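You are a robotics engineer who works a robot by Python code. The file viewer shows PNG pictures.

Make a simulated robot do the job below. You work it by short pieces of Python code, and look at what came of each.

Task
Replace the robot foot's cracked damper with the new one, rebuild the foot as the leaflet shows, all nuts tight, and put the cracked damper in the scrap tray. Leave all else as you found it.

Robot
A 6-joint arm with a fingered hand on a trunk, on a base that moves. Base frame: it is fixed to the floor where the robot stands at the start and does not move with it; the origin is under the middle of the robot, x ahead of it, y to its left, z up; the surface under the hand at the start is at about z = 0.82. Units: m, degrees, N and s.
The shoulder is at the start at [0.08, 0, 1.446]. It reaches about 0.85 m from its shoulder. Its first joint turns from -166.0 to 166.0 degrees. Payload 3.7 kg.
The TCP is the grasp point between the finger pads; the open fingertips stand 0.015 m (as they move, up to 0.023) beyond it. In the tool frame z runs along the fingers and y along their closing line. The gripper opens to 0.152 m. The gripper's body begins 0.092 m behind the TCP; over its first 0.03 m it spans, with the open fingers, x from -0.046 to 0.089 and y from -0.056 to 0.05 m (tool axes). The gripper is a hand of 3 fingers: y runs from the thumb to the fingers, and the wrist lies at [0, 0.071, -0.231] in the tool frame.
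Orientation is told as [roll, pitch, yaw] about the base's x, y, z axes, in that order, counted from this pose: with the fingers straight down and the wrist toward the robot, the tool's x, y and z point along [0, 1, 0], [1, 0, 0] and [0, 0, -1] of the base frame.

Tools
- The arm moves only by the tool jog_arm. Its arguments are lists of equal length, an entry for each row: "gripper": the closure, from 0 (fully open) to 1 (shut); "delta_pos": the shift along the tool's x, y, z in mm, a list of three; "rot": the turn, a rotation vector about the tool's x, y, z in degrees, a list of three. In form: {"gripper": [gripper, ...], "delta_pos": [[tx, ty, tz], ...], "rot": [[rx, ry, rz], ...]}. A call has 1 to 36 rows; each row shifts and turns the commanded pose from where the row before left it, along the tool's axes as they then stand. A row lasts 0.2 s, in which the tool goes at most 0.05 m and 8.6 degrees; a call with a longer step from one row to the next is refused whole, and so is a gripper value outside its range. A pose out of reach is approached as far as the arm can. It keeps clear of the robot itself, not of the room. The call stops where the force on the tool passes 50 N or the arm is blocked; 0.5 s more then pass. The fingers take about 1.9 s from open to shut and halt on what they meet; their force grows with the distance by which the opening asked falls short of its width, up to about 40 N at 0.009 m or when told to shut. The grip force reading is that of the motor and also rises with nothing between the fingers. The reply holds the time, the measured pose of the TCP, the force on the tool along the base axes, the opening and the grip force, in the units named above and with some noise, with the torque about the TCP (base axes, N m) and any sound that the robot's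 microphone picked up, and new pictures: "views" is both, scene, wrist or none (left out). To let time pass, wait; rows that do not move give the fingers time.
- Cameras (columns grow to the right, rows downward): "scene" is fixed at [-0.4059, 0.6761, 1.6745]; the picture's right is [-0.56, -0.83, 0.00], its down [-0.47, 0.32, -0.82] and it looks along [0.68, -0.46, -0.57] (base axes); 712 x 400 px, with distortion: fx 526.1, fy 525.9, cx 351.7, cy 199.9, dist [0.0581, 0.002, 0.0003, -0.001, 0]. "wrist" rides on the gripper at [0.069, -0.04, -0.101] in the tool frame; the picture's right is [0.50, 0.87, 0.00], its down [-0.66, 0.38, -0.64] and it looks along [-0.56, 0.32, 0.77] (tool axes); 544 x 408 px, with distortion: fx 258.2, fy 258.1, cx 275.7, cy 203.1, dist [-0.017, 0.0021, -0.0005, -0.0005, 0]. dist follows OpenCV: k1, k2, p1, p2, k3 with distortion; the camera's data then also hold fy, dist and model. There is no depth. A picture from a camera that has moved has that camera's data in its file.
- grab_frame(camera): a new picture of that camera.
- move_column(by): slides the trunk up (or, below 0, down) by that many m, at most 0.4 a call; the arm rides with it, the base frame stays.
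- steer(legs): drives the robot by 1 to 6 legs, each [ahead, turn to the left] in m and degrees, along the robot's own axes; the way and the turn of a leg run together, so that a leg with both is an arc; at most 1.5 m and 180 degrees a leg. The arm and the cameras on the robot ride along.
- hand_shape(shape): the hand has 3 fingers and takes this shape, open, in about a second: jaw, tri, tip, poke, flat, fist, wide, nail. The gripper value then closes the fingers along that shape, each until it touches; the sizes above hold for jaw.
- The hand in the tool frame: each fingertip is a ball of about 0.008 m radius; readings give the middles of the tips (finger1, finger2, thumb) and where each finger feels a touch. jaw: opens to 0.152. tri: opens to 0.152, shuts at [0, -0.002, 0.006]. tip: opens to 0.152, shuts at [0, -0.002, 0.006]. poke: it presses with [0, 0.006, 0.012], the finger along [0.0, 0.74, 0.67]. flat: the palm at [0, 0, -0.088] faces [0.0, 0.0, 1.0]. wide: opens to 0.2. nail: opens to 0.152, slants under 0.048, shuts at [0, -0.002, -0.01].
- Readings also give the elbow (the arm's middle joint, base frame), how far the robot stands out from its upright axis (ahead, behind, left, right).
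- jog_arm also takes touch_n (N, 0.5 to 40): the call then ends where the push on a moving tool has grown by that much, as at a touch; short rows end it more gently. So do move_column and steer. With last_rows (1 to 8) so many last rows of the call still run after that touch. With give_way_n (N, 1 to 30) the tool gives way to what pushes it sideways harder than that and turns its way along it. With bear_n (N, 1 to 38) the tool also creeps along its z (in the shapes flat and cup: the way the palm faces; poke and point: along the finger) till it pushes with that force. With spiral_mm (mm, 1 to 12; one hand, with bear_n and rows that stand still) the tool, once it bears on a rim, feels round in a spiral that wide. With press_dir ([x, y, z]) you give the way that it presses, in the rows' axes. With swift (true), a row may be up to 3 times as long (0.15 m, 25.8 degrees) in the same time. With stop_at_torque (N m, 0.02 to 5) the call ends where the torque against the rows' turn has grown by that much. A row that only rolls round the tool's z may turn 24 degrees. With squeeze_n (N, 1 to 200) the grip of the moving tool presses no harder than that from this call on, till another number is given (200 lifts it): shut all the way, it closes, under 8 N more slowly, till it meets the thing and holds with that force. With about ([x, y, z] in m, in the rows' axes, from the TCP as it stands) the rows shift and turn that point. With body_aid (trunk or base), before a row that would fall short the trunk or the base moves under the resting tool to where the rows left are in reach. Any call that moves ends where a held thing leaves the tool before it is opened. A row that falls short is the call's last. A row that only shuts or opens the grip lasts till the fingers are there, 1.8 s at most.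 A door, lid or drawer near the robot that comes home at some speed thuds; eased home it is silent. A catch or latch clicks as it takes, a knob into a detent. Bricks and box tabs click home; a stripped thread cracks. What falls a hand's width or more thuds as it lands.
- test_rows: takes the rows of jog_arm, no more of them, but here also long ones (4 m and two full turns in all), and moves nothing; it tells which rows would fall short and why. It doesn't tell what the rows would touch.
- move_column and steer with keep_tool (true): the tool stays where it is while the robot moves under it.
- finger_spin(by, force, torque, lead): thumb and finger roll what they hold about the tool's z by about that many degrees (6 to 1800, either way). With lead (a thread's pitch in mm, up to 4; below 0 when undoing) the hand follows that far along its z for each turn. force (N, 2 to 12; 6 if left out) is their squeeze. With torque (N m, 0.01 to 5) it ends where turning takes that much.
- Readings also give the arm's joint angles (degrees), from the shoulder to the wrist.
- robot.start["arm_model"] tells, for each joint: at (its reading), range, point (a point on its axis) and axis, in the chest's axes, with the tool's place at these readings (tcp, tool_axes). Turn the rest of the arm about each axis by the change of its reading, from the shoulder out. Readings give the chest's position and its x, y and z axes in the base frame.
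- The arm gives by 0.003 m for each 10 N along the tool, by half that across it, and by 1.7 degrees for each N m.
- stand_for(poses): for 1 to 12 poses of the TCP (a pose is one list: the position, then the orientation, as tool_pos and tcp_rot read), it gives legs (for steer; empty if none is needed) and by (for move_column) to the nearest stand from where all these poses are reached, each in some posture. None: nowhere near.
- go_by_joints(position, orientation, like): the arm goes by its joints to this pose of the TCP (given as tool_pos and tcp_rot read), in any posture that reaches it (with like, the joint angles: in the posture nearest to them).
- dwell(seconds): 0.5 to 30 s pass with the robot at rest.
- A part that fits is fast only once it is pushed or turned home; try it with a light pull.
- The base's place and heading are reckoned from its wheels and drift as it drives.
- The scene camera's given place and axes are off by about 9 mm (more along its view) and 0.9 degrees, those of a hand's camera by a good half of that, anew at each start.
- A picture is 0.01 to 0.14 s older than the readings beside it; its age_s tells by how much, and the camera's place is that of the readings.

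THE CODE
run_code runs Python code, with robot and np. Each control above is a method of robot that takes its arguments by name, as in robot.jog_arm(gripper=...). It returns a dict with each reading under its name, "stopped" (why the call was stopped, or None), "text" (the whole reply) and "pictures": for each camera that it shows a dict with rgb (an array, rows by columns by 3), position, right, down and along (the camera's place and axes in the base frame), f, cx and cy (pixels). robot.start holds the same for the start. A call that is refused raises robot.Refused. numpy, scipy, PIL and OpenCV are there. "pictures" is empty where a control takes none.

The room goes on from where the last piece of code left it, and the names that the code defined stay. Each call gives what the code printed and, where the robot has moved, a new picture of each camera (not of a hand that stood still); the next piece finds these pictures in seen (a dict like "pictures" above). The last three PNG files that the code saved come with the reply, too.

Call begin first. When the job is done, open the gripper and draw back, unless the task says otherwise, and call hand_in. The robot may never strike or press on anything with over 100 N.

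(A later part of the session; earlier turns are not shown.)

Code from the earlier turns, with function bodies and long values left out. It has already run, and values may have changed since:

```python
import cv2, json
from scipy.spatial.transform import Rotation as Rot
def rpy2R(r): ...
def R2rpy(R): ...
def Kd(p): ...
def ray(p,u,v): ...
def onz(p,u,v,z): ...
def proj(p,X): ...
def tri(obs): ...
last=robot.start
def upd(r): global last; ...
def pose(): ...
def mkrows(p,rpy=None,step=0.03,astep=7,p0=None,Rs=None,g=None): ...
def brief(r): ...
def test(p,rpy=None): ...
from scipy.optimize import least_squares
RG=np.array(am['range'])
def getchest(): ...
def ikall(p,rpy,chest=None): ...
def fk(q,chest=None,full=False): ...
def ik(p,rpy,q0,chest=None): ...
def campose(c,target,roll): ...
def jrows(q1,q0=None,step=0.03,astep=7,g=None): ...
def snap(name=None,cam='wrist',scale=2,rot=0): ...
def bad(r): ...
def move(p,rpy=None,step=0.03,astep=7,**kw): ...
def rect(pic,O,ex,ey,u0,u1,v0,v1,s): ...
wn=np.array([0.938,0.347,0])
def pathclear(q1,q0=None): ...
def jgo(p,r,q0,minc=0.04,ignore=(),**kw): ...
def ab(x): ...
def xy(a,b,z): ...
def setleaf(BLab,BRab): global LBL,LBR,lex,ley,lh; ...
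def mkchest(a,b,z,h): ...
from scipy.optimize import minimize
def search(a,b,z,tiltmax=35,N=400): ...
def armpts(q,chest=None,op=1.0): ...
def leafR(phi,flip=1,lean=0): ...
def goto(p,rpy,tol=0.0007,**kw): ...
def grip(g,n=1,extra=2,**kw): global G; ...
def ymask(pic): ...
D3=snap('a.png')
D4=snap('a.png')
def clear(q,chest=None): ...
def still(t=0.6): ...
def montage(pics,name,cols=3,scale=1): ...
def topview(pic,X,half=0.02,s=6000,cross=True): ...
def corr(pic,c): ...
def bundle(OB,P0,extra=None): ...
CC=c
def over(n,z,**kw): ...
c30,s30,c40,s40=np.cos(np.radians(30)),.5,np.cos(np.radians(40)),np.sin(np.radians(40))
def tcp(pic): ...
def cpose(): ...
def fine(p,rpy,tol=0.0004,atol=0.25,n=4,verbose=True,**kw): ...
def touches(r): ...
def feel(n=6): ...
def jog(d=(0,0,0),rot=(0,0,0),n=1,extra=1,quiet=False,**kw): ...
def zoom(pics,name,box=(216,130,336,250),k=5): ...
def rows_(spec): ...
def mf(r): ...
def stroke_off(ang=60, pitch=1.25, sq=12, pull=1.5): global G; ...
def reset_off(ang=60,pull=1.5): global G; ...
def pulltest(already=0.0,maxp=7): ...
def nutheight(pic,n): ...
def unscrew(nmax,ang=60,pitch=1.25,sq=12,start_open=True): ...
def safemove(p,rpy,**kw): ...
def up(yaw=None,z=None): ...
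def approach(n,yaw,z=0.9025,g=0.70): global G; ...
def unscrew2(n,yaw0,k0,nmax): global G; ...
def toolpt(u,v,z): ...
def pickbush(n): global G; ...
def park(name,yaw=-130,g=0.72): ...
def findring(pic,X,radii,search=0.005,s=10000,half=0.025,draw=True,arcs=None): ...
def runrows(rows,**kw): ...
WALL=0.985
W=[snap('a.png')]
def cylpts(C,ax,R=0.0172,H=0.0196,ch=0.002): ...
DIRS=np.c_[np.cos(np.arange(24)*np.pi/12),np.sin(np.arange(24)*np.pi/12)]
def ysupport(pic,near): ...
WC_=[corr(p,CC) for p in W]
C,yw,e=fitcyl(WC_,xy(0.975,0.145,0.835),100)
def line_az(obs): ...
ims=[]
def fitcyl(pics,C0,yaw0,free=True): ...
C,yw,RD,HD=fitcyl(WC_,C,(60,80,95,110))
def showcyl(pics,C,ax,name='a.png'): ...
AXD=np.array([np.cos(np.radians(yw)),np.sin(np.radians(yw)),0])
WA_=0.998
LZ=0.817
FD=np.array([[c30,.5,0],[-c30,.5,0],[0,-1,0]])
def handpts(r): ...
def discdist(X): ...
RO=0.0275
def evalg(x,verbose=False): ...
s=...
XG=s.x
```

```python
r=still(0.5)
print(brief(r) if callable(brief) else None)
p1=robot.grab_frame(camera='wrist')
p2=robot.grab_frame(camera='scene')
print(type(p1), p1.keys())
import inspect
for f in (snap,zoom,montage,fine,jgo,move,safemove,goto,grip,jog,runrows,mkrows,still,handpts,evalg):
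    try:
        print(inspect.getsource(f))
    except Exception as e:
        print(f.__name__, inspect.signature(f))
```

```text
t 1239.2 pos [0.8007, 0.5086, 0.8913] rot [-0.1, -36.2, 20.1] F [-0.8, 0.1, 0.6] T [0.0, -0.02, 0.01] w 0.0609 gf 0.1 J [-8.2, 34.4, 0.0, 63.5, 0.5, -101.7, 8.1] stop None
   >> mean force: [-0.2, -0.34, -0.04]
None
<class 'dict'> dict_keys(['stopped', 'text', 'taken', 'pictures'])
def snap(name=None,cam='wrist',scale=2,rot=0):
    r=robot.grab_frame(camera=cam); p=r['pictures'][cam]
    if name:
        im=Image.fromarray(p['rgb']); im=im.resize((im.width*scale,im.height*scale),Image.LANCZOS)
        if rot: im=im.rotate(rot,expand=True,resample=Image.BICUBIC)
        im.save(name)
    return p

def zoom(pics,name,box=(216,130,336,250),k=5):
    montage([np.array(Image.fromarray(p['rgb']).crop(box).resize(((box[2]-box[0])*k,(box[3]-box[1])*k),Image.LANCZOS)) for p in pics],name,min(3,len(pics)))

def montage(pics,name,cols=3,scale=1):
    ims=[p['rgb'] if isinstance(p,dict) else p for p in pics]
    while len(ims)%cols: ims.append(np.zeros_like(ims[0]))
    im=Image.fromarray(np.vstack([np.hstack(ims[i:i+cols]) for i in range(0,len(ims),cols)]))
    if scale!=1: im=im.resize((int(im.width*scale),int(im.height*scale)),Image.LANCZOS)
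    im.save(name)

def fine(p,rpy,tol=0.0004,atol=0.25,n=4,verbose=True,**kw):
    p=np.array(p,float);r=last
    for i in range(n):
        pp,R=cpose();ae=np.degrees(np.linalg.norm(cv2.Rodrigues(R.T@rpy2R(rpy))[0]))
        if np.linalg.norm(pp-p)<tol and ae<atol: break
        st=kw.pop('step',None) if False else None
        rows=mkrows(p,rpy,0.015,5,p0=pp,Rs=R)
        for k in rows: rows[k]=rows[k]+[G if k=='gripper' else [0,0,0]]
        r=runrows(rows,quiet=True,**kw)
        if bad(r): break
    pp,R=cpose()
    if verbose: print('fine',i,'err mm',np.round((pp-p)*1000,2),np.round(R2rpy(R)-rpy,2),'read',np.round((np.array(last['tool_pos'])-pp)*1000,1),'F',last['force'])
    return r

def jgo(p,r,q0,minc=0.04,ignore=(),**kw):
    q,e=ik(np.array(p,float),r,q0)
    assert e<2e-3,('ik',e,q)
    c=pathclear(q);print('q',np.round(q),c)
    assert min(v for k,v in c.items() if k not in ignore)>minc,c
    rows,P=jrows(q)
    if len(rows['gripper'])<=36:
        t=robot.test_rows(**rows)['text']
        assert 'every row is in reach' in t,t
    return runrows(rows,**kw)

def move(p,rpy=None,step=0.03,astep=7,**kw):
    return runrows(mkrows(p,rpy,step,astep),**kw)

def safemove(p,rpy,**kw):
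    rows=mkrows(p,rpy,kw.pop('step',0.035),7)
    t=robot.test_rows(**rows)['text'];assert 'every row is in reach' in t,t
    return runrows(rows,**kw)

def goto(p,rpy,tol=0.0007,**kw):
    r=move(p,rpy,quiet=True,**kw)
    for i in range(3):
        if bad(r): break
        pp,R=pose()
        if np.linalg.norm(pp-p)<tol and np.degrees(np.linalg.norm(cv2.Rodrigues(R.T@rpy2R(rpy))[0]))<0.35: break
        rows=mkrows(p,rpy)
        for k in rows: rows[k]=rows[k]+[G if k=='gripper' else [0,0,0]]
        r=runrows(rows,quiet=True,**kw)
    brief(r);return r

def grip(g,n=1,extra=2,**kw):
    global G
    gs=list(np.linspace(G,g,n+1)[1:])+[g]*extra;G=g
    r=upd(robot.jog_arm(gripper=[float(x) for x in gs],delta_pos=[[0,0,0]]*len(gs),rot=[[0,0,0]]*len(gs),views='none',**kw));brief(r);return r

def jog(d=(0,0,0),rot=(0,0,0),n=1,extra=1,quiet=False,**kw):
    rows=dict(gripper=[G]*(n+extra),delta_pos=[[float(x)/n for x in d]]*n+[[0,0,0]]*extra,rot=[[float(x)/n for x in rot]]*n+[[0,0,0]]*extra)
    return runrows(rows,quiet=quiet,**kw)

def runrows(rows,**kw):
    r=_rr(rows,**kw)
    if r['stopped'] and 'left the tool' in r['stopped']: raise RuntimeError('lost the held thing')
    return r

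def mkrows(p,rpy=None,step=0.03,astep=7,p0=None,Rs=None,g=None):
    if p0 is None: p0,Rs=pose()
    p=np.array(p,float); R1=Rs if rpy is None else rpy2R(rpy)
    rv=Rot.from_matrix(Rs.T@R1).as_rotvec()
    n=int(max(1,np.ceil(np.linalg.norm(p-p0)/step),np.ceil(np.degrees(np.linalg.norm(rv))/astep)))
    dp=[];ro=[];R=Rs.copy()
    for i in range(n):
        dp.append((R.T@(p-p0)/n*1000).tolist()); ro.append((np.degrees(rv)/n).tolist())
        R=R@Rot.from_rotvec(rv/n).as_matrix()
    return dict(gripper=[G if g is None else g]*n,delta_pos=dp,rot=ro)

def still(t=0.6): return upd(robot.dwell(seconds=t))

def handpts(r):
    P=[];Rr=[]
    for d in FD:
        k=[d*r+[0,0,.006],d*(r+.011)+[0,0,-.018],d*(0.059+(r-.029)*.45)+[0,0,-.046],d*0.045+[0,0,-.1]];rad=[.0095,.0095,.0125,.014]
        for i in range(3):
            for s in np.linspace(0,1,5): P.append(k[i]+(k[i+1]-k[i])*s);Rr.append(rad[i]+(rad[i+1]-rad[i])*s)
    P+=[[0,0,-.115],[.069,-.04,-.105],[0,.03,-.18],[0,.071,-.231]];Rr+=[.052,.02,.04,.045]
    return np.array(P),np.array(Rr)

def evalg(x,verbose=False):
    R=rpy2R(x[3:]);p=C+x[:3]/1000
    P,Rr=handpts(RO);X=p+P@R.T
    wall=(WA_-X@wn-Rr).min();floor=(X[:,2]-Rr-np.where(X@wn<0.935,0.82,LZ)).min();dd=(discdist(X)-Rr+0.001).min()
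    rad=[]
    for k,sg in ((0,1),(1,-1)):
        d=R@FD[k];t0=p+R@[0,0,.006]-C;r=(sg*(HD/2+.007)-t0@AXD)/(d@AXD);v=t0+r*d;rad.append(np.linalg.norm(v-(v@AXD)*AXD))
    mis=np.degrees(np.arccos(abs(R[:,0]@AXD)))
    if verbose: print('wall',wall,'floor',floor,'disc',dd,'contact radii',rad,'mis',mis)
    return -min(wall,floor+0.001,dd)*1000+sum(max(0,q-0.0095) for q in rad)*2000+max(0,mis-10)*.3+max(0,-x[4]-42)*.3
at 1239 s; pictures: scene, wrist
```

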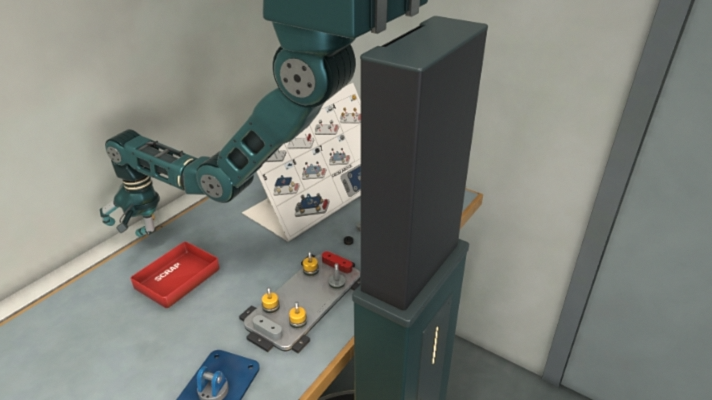

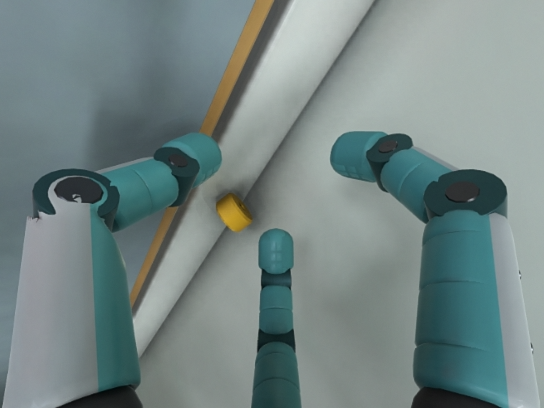

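```python
RDIR=np.array([-AXD[1],AXD[0],0]);EZ=np.array([0,0,1.])
def tiprad(g): return np.interp(g,[0.5,0.6,0.72,1],[0.0456,0.038,0.029,0.008])
def fpose(tipc,rpy,r,k=0):
    R=rpy2R(rpy);return tipc-R@(FD[k]*r+[0,0,.006])
q_now=np.array(last['joint angles'])
cz=getchest()
for g in (0.75,):
  r_=tiprad(g)
  for rpy in ([0,-30,20],[0,-36,20],[-10,-30,20],[10,-30,20],[10,-36,20],[15,-36,10],[-10,-36,20]):
    tipc=C+0.025*(-np.sin(np.radians(20))*RDIR+np.cos(np.radians(20))*EZ)
    p=fpose(tipc,rpy,r_);R=rpy2R(rpy);P,Rr=handpts(r_);X=p+P@R.T
    wall=(WA_-X@wn-Rr);floor=(X[:,2]-Rr-np.where(X@wn<0.935,0.82,LZ));dd=(discdist(X)-Rr)
    out=[]
    for z in (1.38,1.33,1.28):
        q,e=ik(p,rpy,q_now,(np.r_[cz[0][:2],z],cz[1]));out.append((z,round(e,4),np.round(q[[1,3,5]])))
    print(rpy,np.round(ab(p),4),'wall',wall.min().round(4),wall.argmin(),'floor',floor.min().round(4),'disc other',dd[15:].min().round(4),out)
print(RG)
```

```text
[0, -30, 20] [0.9691 0.0838 0.8561] wall 0.0047 0 floor 0.011 disc other 0.0199 [(1.38, np.float64(0.0547), array([ 61.,   3., -74.])), (1.33, np.float64(0.0), array([ 53.,  31., -94.])), (1.28, np.float64(0.0), array([  51.,   47., -107.]))]
[0, -36, 20] [0.9693 0.0838 0.8546] wall 0.0047 0 floor 0.0075 disc other 0.0186 [(1.38, np.float64(0.0), array([ 51.,  23., -77.])), (1.33, np.float64(0.0), array([ 45.,  47., -95.])), (1.28, np.float64(0.0001), array([  44.,   58., -106.]))]
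[-10, -30, 20] [0.9671 0.0852 0.8595] wall 0.0047 0 floor 0.0145 disc other 0.0207 [(1.38, np.float64(0.0445), array([ 51.,  26., -87.])), (1.33, np.float64(0.0001), array([ 52.,  33., -96.])), (1.28, np.float64(0.0), array([  50.,   48., -108.]))]
[10, -30, 20] [0.9711 0.0831 0.8525] wall 0.0009 15 floor 0.0076 disc other 0.0185 [(1.38, np.float64(0.1117), array([ 58.,  10., -79.])), (1.33, np.float64(0.0117), array([ 62.,  10., -83.])), (1.28, np.float64(0.0), array([  54.,   39., -104.]))]
[10, -36, 20] [0.9717 0.0831 0.8513] wall 0.0002 15 floor 0.0043 disc other 0.0171 [(1.38, np.float64(0.0287), array([ 48.,  28., -82.])), (1.33, np.float64(0.0001), array([ 48.,  38., -92.])), (1.28, np.float64(0.0), array([  47.,   52., -104.]))]
[15, -36, 10] [0.969  0.0853 0.8496] wall 0.0047 0 floor 0.0027 disc other 0.0134 [(1.38, np.float64(0.0142), array([ 56.,   8., -70.])), (1.33, np.float64(0.0), array([ 45.,  43., -93.])), (1.28, np.float64(0.0), array([  44.,   55., -105.]))]
[-10, -36, 20] [0.967  0.0852 0.8578] wall 0.0047 0 floor 0.0108 disc other 0.0196 [(1.38, np.float64(0.0), array([ 49.,  27., -80.])), (1.33, np.float64(0.0001), array([ 44.,  48., -96.])), (1.28, np.float64(0.0), array([  44.,   59., -107.]))]
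[[-164.  164.]
 [ -66.  124.]
 [   0.    0.]
 [   2.  147.]
 [-164.  164.]
 [-115.   55.]
 [-172.  172.]]
at 1239 s; pictures: none, as the robot has not moved
```

```python
RPY=[-5,-33,20]
G=0.75
pt=xy(0.953,0.086,0.945)
q,e=ik(pt,RPY,q_now);print(q.round(),e,clear(q),pathclear(q))
ch2=(np.r_[cz[0][:2],1.325],cz[1]);print(clear(q,ch2))
r=safemove(pt,RPY,step=0.02)
print(last['chest position'],last['fingertips'])
```

```text
[   3.   43.    0.   59.   -4. -109.   -1.] 4.63936944312756e-05 {'leaf': 0.101, 'wall': -0.001, 'table': 0.087, 'foot': 0.2} {'leaf': 0.101, 'wall': -0.001, 'table': 0.031, 'foot': 0.149}
{'leaf': 0.084, 'wall': -0.001, 'table': 0.033, 'foot': 0.155}
t 1241.3 pos [0.8598, 0.4109, 0.9437] rot [-4.8, -33.0, 20.0] F [0.4, 0.8, -0.1] T [0.03, -0.01, -0.01] w 0.0381 gf 0.1 J [2.6, 42.3, 0.0, 60.7, -4.2, -109.8, -1.1] stop None
   >> joints allow a turn about the tool's z of: [170.0, -170.0]
[0.2215, 0.2266, 1.3793] [[0.0237, 0.0131, 0.0063], [-0.0233, 0.0132, 0.0061], [0.0002, -0.0268, 0.0062]]
at 1241 s; pictures: scene, wrist
```

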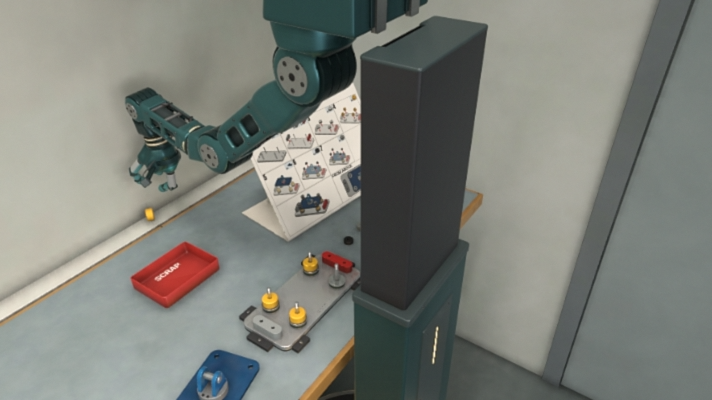

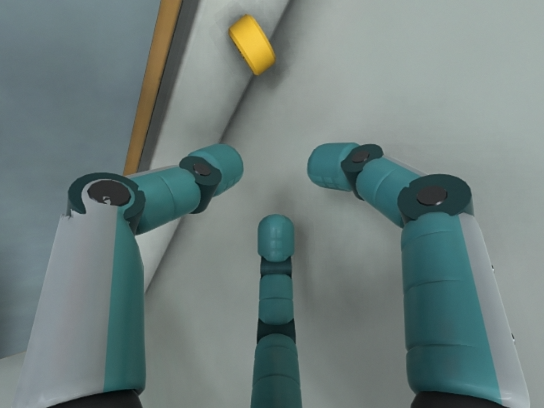

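```python
print(WALL)
r=upd(robot.move_column(by=-0.055));brief(r);still(0.8)
pa=snap()
r=goto(xy(0.955,0.086,0.872),RPY,step=0.01,touch_n=3);still(0.5)
pb=snap()
print(last['chest position'])
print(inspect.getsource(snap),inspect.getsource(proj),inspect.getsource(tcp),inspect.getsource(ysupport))
```

```text
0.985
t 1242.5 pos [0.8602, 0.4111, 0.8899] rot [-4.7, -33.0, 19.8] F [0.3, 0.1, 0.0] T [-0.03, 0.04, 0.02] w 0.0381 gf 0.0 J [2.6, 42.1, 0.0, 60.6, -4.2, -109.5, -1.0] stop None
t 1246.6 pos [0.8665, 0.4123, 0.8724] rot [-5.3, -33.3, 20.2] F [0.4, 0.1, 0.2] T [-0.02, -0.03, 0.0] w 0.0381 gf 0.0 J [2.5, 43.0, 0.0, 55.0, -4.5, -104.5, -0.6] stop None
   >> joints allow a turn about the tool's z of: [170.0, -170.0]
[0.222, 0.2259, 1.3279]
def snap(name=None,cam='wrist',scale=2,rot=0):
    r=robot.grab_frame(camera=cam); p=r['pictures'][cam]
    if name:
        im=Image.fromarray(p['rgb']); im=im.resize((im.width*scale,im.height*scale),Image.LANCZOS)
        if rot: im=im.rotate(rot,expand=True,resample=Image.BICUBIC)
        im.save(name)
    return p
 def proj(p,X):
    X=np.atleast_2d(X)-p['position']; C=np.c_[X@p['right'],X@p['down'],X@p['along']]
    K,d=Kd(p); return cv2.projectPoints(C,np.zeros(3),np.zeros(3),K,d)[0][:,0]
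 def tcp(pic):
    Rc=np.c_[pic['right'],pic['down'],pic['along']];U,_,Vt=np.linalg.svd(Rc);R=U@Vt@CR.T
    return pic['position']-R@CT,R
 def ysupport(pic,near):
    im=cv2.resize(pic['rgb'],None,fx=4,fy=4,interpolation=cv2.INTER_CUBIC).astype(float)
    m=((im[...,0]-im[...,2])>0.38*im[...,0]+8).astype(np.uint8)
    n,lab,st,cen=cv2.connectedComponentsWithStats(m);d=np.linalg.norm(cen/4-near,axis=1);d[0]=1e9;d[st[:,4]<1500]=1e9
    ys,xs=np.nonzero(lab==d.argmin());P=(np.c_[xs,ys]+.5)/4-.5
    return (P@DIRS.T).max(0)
at 1247 s; pictures: scene, wrist
```

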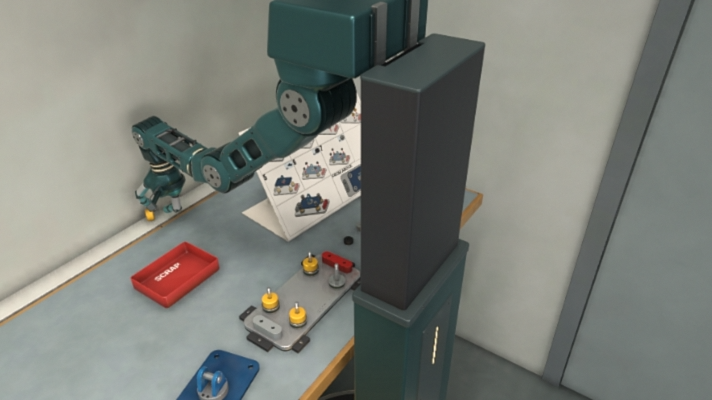

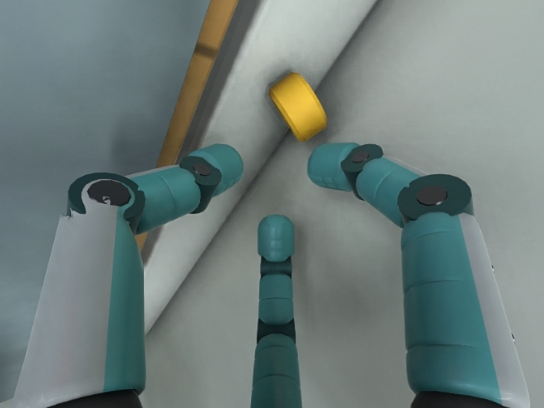

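```python
pics=[corr(pa,CC),corr(pb,CC)]
C2,y2,R2_,H2_=fitcyl(pics,C,[77.5])
print(ab(C2),y2,R2_,H2_,(C2-C)*1000)
showcyl(pics,C2,np.array([np.cos(np.radians(y2)),np.sin(np.radians(y2)),0]))
p_,R_=cpose();print(ab(p_),R2rpy(R_))
for t in last['fingertips']: print(ab(p_+R_@t))
```

```text
77.5 [0.9763 0.1129 0.8344] 56.354197670252404 [0.0169 0.0179] 1.1269663909094343
[0.9763 0.1129 0.8344] 76.6541976702524 0.01692747663554395 0.01792301488537732 [-0.6947  1.2052  0.2679]
[0.9554 0.0869 0.8737] [ -5.3193 -33.3564  20.2067]
[0.9711 0.1099 0.8738]
[0.9686 0.0632 0.8777]
[0.9364 0.0866 0.8538]
at 1247 s; pictures: a.png
```

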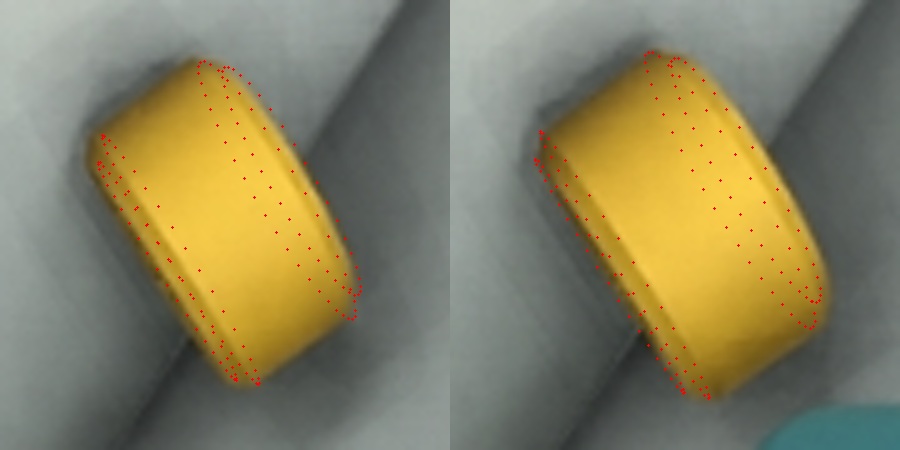

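```python
C=C2.copy();AXD=np.array([np.cos(np.radians(y2)),np.sin(np.radians(y2)),0]);RDIR=np.array([-AXD[1],AXD[0],0])
th=np.radians(17)
tipc=C+0.025*(-np.sin(th)*RDIR+np.cos(th)*EZ)
t1=np.array(last['fingertips'][0])
pt=tipc-rpy2R(RPY)@t1
r=fine(pt+[0,0,0.008],RPY,n=3,touch_n=2.5)
p0=snap();p_,R_=tcp(p0);print(ab(p_+R_@t1))
def wjog(d,n=1,extra=0,**kw):
    R=pose()[1];return jog(R.T@np.array(d)*1000,n=n,extra=extra,**kw)
r=wjog([0,0,-0.011],n=14,touch_n=1.5)
r=still(0.5);print(r['mean force'],touches(r),r['fingertips'])
p1=snap();p_,R_=tcp(p1);print(ab(p_+R_@t1))
zoom([p0,p1],'a.png',box=(220,70,400,240),k=3)
```

```text
fine 2 err mm [-0.6   1.33 -2.44] [ 0.18 -0.02 -0.11] read [-0.1  2.1 -2. ] F [0.0, 0.2, 0.0]
[0.9823 0.1103 0.8639]
t 1251.7 pos [0.8755, 0.4179, 0.8573] rot [-4.8, -33.0, 19.9] F [1.2, -0.2, 0.2] T [0.0, 0.0, 0.0] w 0.0387 gf 0.1 J [2.4, 46.9, 0.0, 43.9, -3.9, -97.7, 0.1] stop stopped in row 9: the force on the tool changed by as much as was asked; the commanded pose now lies on the row's line, as far along as the tool got
   >> touch: [[0.0253, 0.009, 0.0157], -, -]
   >> joints allow a turn about the tool's z of: [170.0, -170.0]
   >> stopped in row 9: the force on the tool changed by as much as was asked; the commanded pose now lies on the row's line, as far along as the tool got
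[0.37, 0.09, 0.68] [[0.0262, 0.0088, 0.0157], None, None] [[0.0238, 0.0142, 0.0059], [-0.0233, 0.0132, 0.0061], [0.0002, -0.0268, 0.0062]]
[0.9835 0.11   0.858 ]
at 1252 s; pictures: scene, wrist, a.png
```

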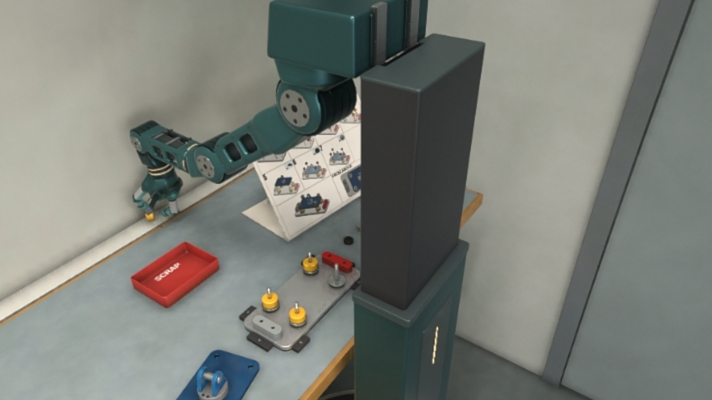

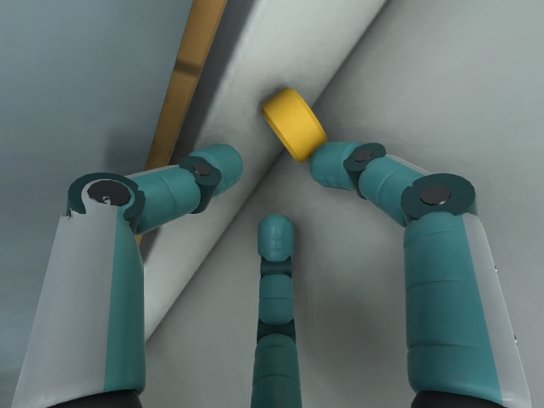

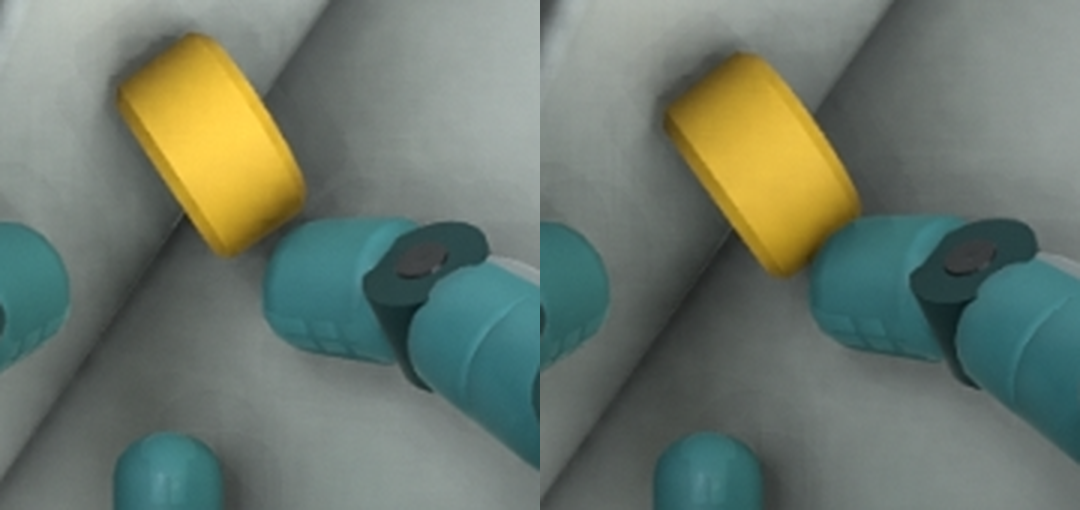

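```python
R=pose()[1]
pd=(R.T@[0,0,-1.]).tolist()
r=wjog(RDIR*0.02,n=12,bear_n=1.5,press_dir=pd)
r=still(0.5);print(r['mean force'],touches(r),r['fingertips'])
p2=snap();p_,R_=tcp(p2);print(ab(p_+R_@t1))
Cn,yn,_,_=fitcyl([corr(p2,CC)],C+RDIR*0.01,[y2])
zoom([p1,p2],'a.png',box=(220,70,400,240),k=3)
```

```text
t 1255.0 pos [0.8552, 0.4225, 0.86] rot [-4.6, -33.2, 19.9] F [-0.7, 0.6, 2.5] T [0.07, -0.01, 0.0] w 0.0373 gf 0.0 J [1.3, 41.8, 0.0, 54.6, -3.8, -103.3, 0.7] stop None
   >> touch: [[0.0252, 0.0089, 0.0156], -, -]
   >> joints allow a turn about the tool's z of: [170.0, -170.0]
[-0.2, 0.16, 2.99] [[0.0253, 0.0087, 0.0161], None, None] [[0.0234, 0.0124, 0.0071], [-0.0233, 0.0132, 0.0061], [0.0002, -0.0268, 0.0062]]
[0.9656 0.1209 0.8606]
76.6541976702524 [0.9738 0.1122 0.8281] 54.81375760489588 [0.0171 0.0189] 1.2531685553798437
at 1256 s; pictures: scene, wrist, a.png
```

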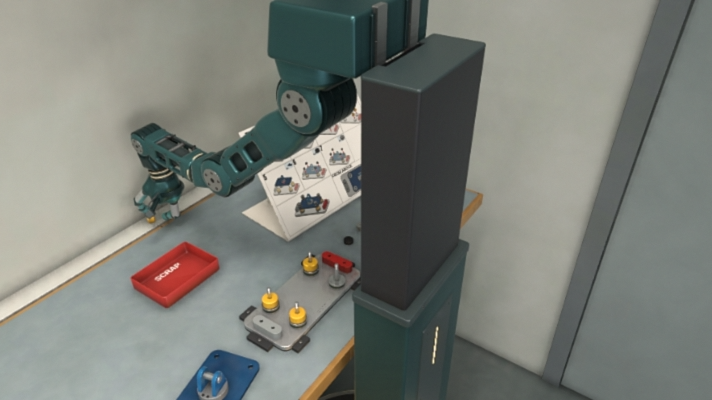

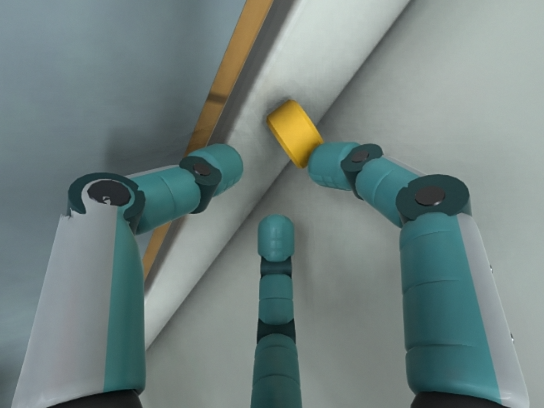

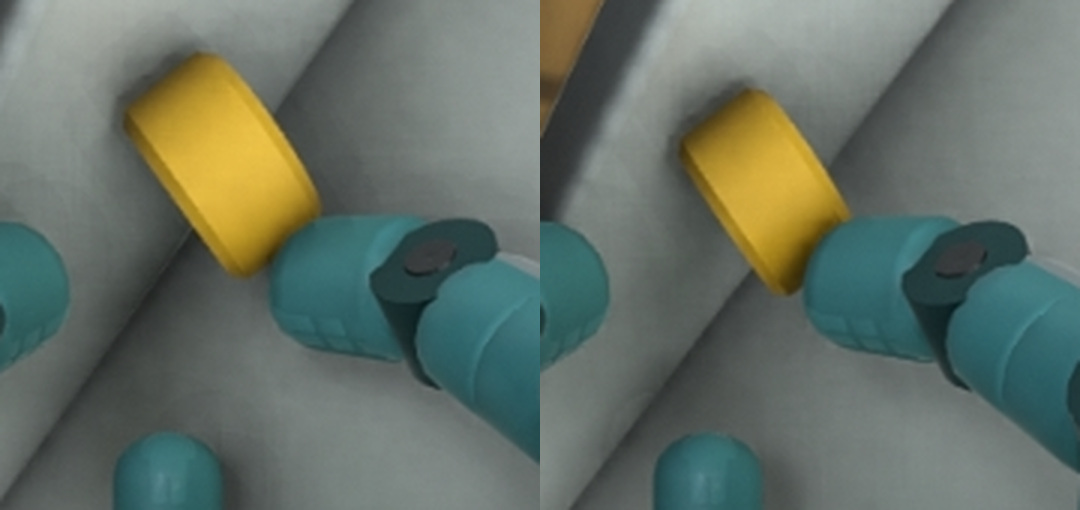

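```python
r=wjog(RDIR*0.017+[0,0,-0.002],n=12,bear_n=1.5,press_dir=pd)
r=still(0.5);print(r['mean force'],touches(r),r['fingertips'])
p3=snap();p_,R_=tcp(p3);print(ab(p_+R_@t1))
r=wjog([0,0,0.012],n=6,extra=1)
p4=snap();still(1.0);p5=snap()
def fitstand(pics,C0,y0,z=0.8343):
    S=[ysupport(p,proj(p,C0)[0]) for p in pics]
    def f(x):
        pts=cylpts(np.r_[x[:2],z],np.array([np.cos(x[2]),np.sin(x[2]),0]),R=0.0169,H=0.0179)
        return np.concatenate([(proj(p,pts)@DIRS.T).max(0)-s for p,s in zip(pics,S)])
    s=least_squares(f,np.r_[C0[:2],np.radians(y0)],x_scale=[.001,.001,.05]);X=np.r_[s.x[:2],z];print(ab(X),np.degrees(s.x[2]).round(1),np.std(s.fun).round(2));return X,np.degrees(s.x[2])
for p in (p4,p5): Cn,yn=fitstand([corr(p,CC)],C+RDIR*0.018,y2)
zoom([p3,p4,p5],'a.png',box=(200,50,380,240),k=3)
```

```text
t 1258.3 pos [0.8399, 0.4267, 0.8533] rot [-4.8, -33.0, 19.9] F [-0.2, 0.1, -0.3] T [-0.01, 0.01, 0.01] w 0.0387 gf 0.1 J [0.4, 38.3, 0.0, 60.3, -3.8, -105.6, 1.6] stop None
   >> joints allow a turn about the tool's z of: [170.0, -170.0]
[0.43, 0.29, -0.08] [None, None, None] [[0.0228, 0.0142, 0.006], [-0.0233, 0.0132, 0.0061], [0.0002, -0.0268, 0.0062]]
[0.9514 0.1294 0.8563]
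t 1260.3 pos [0.84, 0.4255, 0.866] rot [-4.7, -33.0, 19.9] F [-0.9, 0.2, 0.3] T [-0.01, -0.02, 0.0] w 0.0387 gf 0.0 J [0.3, 38.5, 0.0, 62.6, -3.9, -108.1, 1.5] stop None
   >> joints allow a turn about the tool's z of: [170.0, -170.0]
[0.9631 0.1176 0.8343] 74.2 1.34
[0.9628 0.1178 0.8343] 75.1 1.24
at 1261 s; pictures: scene, wrist, a.png
```

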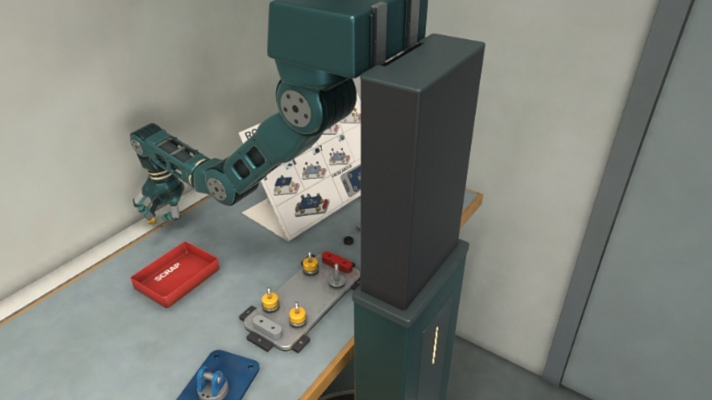

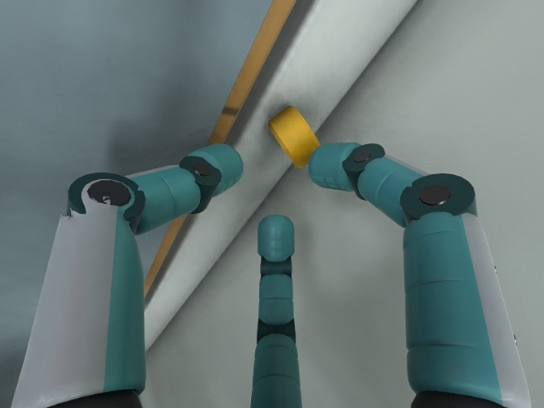

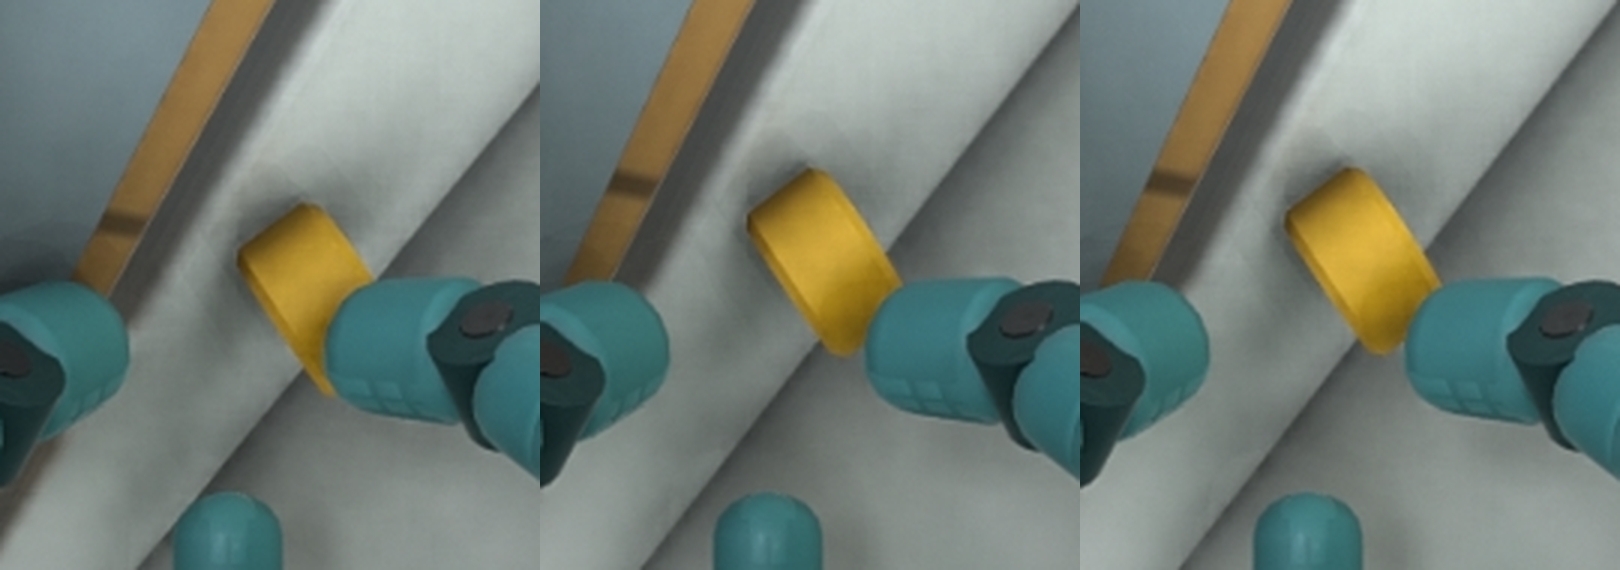

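```python
r=goto(xy(0.944,0.095,0.878),RPY,step=0.01,touch_n=3);still(0.5);pa=snap()
r=goto(xy(0.945,0.065,0.872),RPY,step=0.01,touch_n=3);still(0.5);pb=snap()
pics=[corr(pa,CC),corr(pb,CC)]
C2,y2,R2_,H2_=fitcyl(pics,Cn,[yn]);Cn,yn=fitstand(pics,Cn,yn)
C=Cn.copy();AXD=np.array([np.cos(np.radians(yn)),np.sin(np.radians(yn)),0]);RDIR=np.array([-AXD[1],AXD[0],0])
showcyl(pics,C,AXD)
from scipy.optimize import minimize
WA_=0.996
for RO in (0.0275,0.03):
    best=None
    for x0 in ([-17,-5,8,-3,-25,-2],[-15,-2,6,0,-20,-12],[-12,0,4,0,-15,-14]):
        s=minimize(evalg,x0,method='Nelder-Mead',options=dict(maxiter=2500,xatol=.05,fatol=.01))
        if best is None or s.fun<best.fun: best=s
    print(RO,best.x.round(1),best.fun);evalg(best.x,True)
    for z in (1.33,1.28):
        q,e=ik(C+best.x[:3]/1000,best.x[3:],last['joint angles'],(np.r_[cz[0][:2],z],cz[1]));print(z,round(e,4),q.round())
```

```text
t 1264.5 pos [0.8516, 0.4168, 0.878] rot [-5.3, -32.9, 20.2] F [-0.5, -0.2, -0.1] T [-0.02, 0.02, -0.01] w 0.0387 gf 0.0 J [1.6, 40.5, 0.0, 61.3, -4.5, -108.8, 0.0] stop None
   >> joints allow a turn about the tool's z of: [170.0, -170.0]
t 1268.8 pos [0.8628, 0.3893, 0.8715] rot [-5.1, -32.8, 19.9] F [1.0, -0.5, -0.3] T [0.0, 0.03, 0.0] w 0.0387 gf 0.1 J [4.9, 41.3, 0.0, 58.3, -4.7, -106.4, -3.0] stop None
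   >> joints allow a turn about the tool's z of: [180.0, -170.0]
75.05462794561836 [0.9619 0.1196 0.8348] 57.36361460089094 [0.0168 0.0175] 1.2063624880321568
[0.9625 0.1194 0.8343] 78.4 1.2
0.0275 [-14.7  -2.6  11.5  -2.7 -18.6  -2.3] -2.80336195304991
wall 0.0028091176845557835 floor 0.0018153131517482102 disc 0.002805009132668775 contact radii [np.float64(0.009500823589809432), np.float64(0.009373740106505784)] mis 8.761494712114919
1.33 0.0803 [ -0.  66.   0.   2.   6. -89.  23.]
1.28 0.0099 [ -0.  67.   0.  11.   6. -98.  24.]
0.03 [-15.   -3.9  11.4  -3.4 -18.2  -2. ] -2.106308244973153
wall 0.002118403590276218 floor 0.0011063082449731532 disc 0.00383524904712585 contact radii [np.float64(0.009048475057108282), np.float64(0.009497566646181855)] mis 9.125067011737334
1.33 0.0861 [ -0.  66.   0.   2.   5. -89.  23.]
1.28 0.0178 [  -0.   63.    0.   20.    6. -104.   24.]
at 1269 s; pictures: scene, wrist, a.png
```

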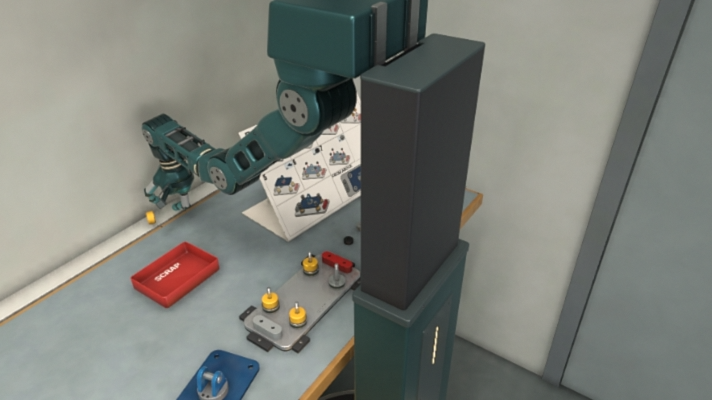

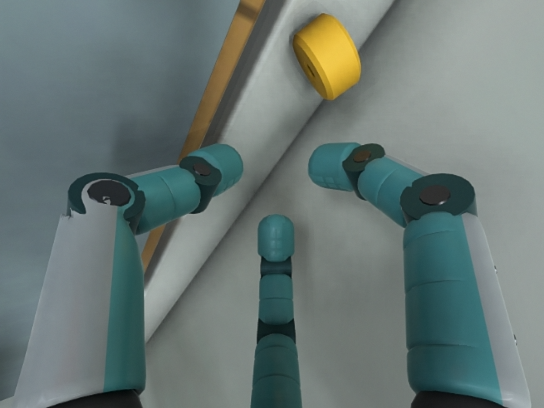

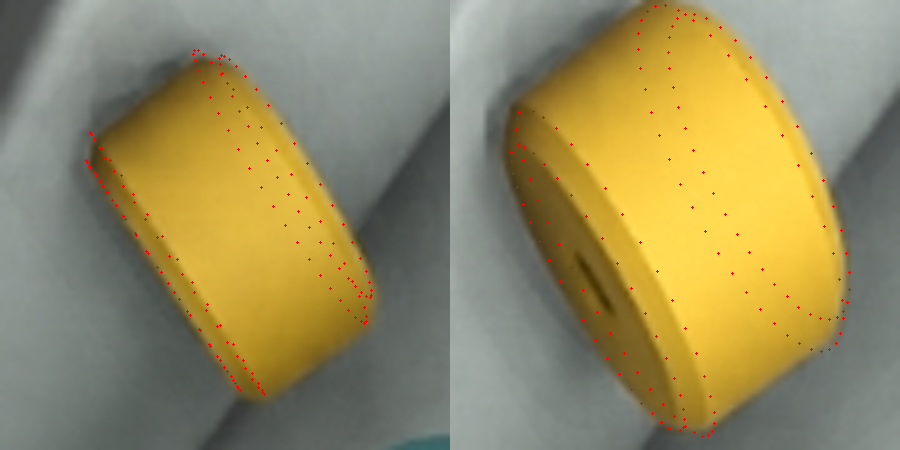

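```python
def gpose(tau,k,dphi=0,lean=0):
    # finger k on wall side; hand leaning toward RDIR by tau
    t=np.radians(tau);z=-np.cos(t)*EZ-np.sin(t)*RDIR;u=-np.cos(t)*RDIR+np.sin(t)*EZ
    A=np.c_[u,np.cross(z,u),z];B=np.c_[FD[k],np.cross([0,0,1],FD[k]),[0,0,1]]
    R=A@B.T
    return Rot.from_rotvec(np.radians(dphi)*EZ).as_matrix()@Rot.from_rotvec(np.radians(lean)*RDIR).as_matrix()@R
def evalg2(p,R,k,RO):
    P,Rr=handpts(RO);X=p+P@R.T
    w=(WA_-X@wn-Rr);fl=(X[:,2]-Rr-np.where(X@wn<0.94,0.82,LZ));dd=(discdist(X)-Rr+0.001)
    rad=[]
    for j in range(3):
        if j==k: continue
        d=R@FD[j];sg=np.sign(d@AXD);t0=p+R@[0,0,.006]-C;r=(sg*(HD/2+.007)-t0@AXD)/(d@AXD);v=t0+r*d;rad.append((round(r,4),round(v@RDIR,4),round(v[2],4)))
    return dict(wall=(w.min().round(4),int(w.argmin())),floor=(fl.min().round(4),int(fl.argmin())),disc=dd.reshape(-1)[:45].reshape(3,15).min(1).round(4).tolist(),con=[tuple(map(float,x)) for x in rad])
RO=0.029
for k in (2,1):
  for tau in (30,35,40):
    for lean in (0,):
      R=gpose(tau,k,0,lean)
      mid=C+RDIR*0.004+EZ*0.001   # where the pair's line is at contact
      p=mid+R@(FD[k]*0.0183*0.5-[0,0,0.006])
      rpy=R2rpy(R);print(k,tau,np.round(rpy),ab(p),evalg2(p,R,k,RO))
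      for z in (1.33,1.29):
        q0=np.array(last['joint angles']);q0[6]=np.clip(20-rpy[2],-170,170)
        q,e=ik(p,R,q0,(np.r_[cz[0][:2],z],cz[1]));print('    ',z,round(e,4),q.round())
```

```text
2 30 [  0.  30. 168.] [0.9632 0.1189 0.8451] {'wall': (np.float64(-0.0036), 39), 'floor': (np.float64(0.0061), 0), 'disc': [0.0078, 0.0078, 0.0099], 'con': [(0.0183, 0.004, 0.001), (0.0183, 0.004, 0.001)]}
     1.33 0.0001 [ -10.   28.    0.   62.  -62.  -45. -111.]
     1.29 0.0 [ -10.   28.    0.   71.  -55.  -50. -121.]
2 35 [  0.  35. 168.] [0.9625 0.1194 0.8455] {'wall': (np.float64(0.0009), 30), 'floor': (np.float64(0.0057), 0), 'disc': [0.0078, 0.0078, 0.0102], 'con': [(0.0183, 0.004, 0.001), (0.0183, 0.004, 0.001)]}
     1.33 0.0 [ -11.   26.    0.   61.  -71.  -44. -102.]
     1.29 0.0 [ -11.   26.    0.   71.  -63.  -48. -114.]
2 40 [  0.  40. 168.] [0.9617 0.1198 0.8458] {'wall': (np.float64(0.0026), 30), 'floor': (np.float64(0.0054), 0), 'disc': [0.0078, 0.0078, 0.0105], 'con': [(0.0183, 0.004, 0.001), (0.0183, 0.004, 0.001)]}
     1.33 0.0001 [-13.  25.   0.  60. -81. -44. -93.]
     1.29 0.0 [ -13.   24.    0.   71.  -72.  -46. -106.]
1 30 [-27. -14.  52.] [0.9632 0.1189 0.8451] {'wall': (np.float64(-0.0036), 24), 'floor': (np.float64(0.0061), 0), 'disc': [0.0078, 0.0099, 0.0078], 'con': [(0.0183, 0.004, 0.001), (0.0183, 0.004, 0.001)]}
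     1.33 0.0509 [  -9.   48.    0.   37.  -29. -101.  -12.]
     1.29 0.0005 [ -9.  62.   0.  14. -30. -94.  -8.]
1 35 [-31. -17.  53.] [0.9625 0.1194 0.8455] {'wall': (np.float64(0.0009), 15), 'floor': (np.float64(0.0057), 0), 'disc': [0.0078, 0.0102, 0.0078], 'con': [(0.0183, 0.004, 0.001), (0.0183, 0.004, 0.001)]}
     1.33 0.021 [-10.  61.   0.   6. -32. -84.   1.]
     1.29 0.0 [ -10.   52.    0.   35.  -33. -101.  -10.]
1 40 [-36. -19.  55.] [0.9617 0.1198 0.8458] {'wall': (np.float64(0.0026), 15), 'floor': (np.float64(0.0054), 0), 'disc': [0.0078, 0.0105, 0.0078], 'con': [(0.0183, 0.004, 0.001), (0.0183, 0.004, 0.001)]}
     1.33 0.0001 [-11.  52.   0.  22. -35. -88.   1.]
     1.29 0.0 [ -11.   47.    0.   43.  -36. -101.   -8.]
at 1269 s; pictures: none, as the robot has not moved
```

```python
RO=0.0265;RG_=gpose(41,2);mid=C+RDIR*0.005+EZ*0.001
PG_=mid+RG_@(FD[2]*0.0183*0.5-[0,0,0.006]);print(evalg2(PG_,RG_,2,RO),R2rpy(RG_))
r=safemove(xy(0.92,0.08,0.905),[-5,-35,20],step=0.015)
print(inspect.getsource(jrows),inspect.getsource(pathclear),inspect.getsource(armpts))
for pt,rp in ((xy(0.85,0.17,0.95),[0,-45,20]),(xy(0.85,0.17,0.93),[0,-45,20])):
    q,e=ik(pt,rp,last['joint angles']);print(q.round(),e,pathclear(q))
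q,e=ik(xy(0.87,0.17,0.93),R2rpy(RG_),[-13,25,0,60,-81,-44,-93]);print(q.round(),e,pathclear(q))
```

```text
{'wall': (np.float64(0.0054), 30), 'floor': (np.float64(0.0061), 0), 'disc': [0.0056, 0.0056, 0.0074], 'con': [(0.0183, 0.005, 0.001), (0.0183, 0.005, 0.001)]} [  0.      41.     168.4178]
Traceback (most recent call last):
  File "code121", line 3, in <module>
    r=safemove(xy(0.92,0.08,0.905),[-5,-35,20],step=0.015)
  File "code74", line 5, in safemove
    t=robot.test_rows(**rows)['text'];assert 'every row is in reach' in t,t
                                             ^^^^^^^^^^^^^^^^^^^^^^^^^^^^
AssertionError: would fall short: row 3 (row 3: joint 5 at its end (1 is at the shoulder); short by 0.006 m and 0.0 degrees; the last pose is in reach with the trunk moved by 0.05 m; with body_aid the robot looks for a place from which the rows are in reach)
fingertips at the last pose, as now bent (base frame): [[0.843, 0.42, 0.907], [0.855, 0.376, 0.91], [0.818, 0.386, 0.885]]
at 1269 s; pictures: scene, wrist
```

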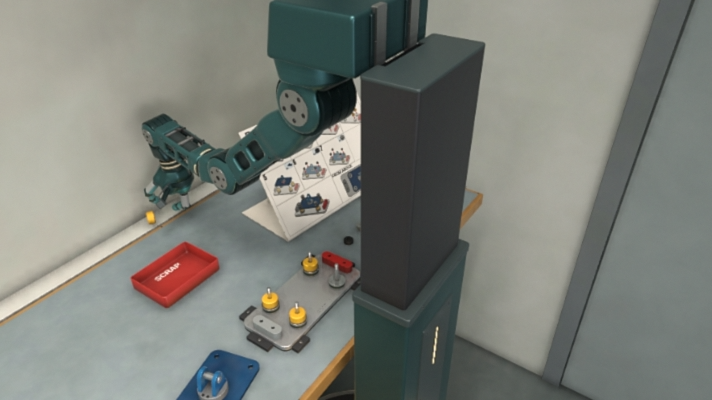

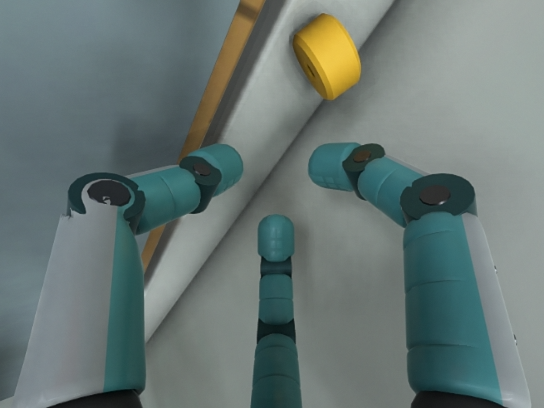

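```python
r=upd(robot.move_column(by=0.08));brief(r);still(0.5)
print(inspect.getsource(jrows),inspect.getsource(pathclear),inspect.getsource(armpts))
for pt,rp in ((xy(0.84,0.17,0.96),[0,-35,20]),):
    q1,e=ik(pt,rp,last['joint angles']);print(q1.round(),e,pathclear(q1))
q2,e=ik(xy(0.85,0.17,0.97),R2rpy(RG_),[-13,25,0,60,-81,-44,-93]);print(q2.round(),e,pathclear(q2))
for s in np.linspace(0,1,9):
    q=q1+(q2-q1)*s;print(ab(fk(q)[0]),clear(q))
```

```text
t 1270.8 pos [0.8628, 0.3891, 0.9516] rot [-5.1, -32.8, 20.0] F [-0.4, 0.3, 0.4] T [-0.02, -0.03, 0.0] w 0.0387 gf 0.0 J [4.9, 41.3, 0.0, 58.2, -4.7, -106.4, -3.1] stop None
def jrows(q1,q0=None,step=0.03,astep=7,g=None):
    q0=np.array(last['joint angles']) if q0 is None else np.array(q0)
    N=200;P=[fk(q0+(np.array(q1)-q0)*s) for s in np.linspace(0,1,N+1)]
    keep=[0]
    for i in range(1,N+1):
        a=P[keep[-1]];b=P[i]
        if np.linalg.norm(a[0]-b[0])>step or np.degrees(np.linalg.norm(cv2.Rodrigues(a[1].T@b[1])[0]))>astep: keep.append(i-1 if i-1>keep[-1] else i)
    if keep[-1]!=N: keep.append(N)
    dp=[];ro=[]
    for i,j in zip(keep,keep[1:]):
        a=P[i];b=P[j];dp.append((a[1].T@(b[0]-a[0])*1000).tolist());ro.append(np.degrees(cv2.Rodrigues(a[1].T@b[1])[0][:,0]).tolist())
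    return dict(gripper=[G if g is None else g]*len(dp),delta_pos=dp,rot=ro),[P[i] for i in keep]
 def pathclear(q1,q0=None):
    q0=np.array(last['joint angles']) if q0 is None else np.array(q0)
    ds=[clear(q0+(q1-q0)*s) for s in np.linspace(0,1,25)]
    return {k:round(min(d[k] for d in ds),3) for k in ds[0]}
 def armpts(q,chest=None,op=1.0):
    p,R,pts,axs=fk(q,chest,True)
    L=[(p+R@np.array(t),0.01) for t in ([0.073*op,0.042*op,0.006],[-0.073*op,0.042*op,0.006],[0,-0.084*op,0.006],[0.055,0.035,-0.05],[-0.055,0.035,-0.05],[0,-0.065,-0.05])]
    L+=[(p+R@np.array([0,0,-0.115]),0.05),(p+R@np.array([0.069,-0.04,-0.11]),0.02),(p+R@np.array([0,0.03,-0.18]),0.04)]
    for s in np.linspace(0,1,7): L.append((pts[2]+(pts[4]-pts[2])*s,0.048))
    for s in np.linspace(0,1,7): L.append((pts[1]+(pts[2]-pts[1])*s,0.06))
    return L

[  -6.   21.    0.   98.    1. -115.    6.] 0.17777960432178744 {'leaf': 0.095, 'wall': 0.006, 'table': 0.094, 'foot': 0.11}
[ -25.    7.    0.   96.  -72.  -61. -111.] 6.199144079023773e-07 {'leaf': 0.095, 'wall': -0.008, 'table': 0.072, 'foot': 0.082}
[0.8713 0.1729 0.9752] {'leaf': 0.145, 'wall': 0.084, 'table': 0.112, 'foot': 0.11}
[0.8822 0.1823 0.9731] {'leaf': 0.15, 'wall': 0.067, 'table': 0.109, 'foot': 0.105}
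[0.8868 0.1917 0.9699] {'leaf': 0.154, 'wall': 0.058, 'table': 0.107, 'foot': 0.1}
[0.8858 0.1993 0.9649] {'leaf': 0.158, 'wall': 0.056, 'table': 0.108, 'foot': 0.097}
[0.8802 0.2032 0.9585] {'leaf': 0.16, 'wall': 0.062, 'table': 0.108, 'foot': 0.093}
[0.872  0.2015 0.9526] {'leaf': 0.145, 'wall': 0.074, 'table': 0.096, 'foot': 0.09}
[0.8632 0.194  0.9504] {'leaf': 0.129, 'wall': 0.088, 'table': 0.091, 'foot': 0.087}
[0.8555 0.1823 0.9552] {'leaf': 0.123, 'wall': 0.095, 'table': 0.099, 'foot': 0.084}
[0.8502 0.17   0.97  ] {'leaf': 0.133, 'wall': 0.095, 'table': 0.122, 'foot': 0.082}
at 1271 s; pictures: scene, wrist
```

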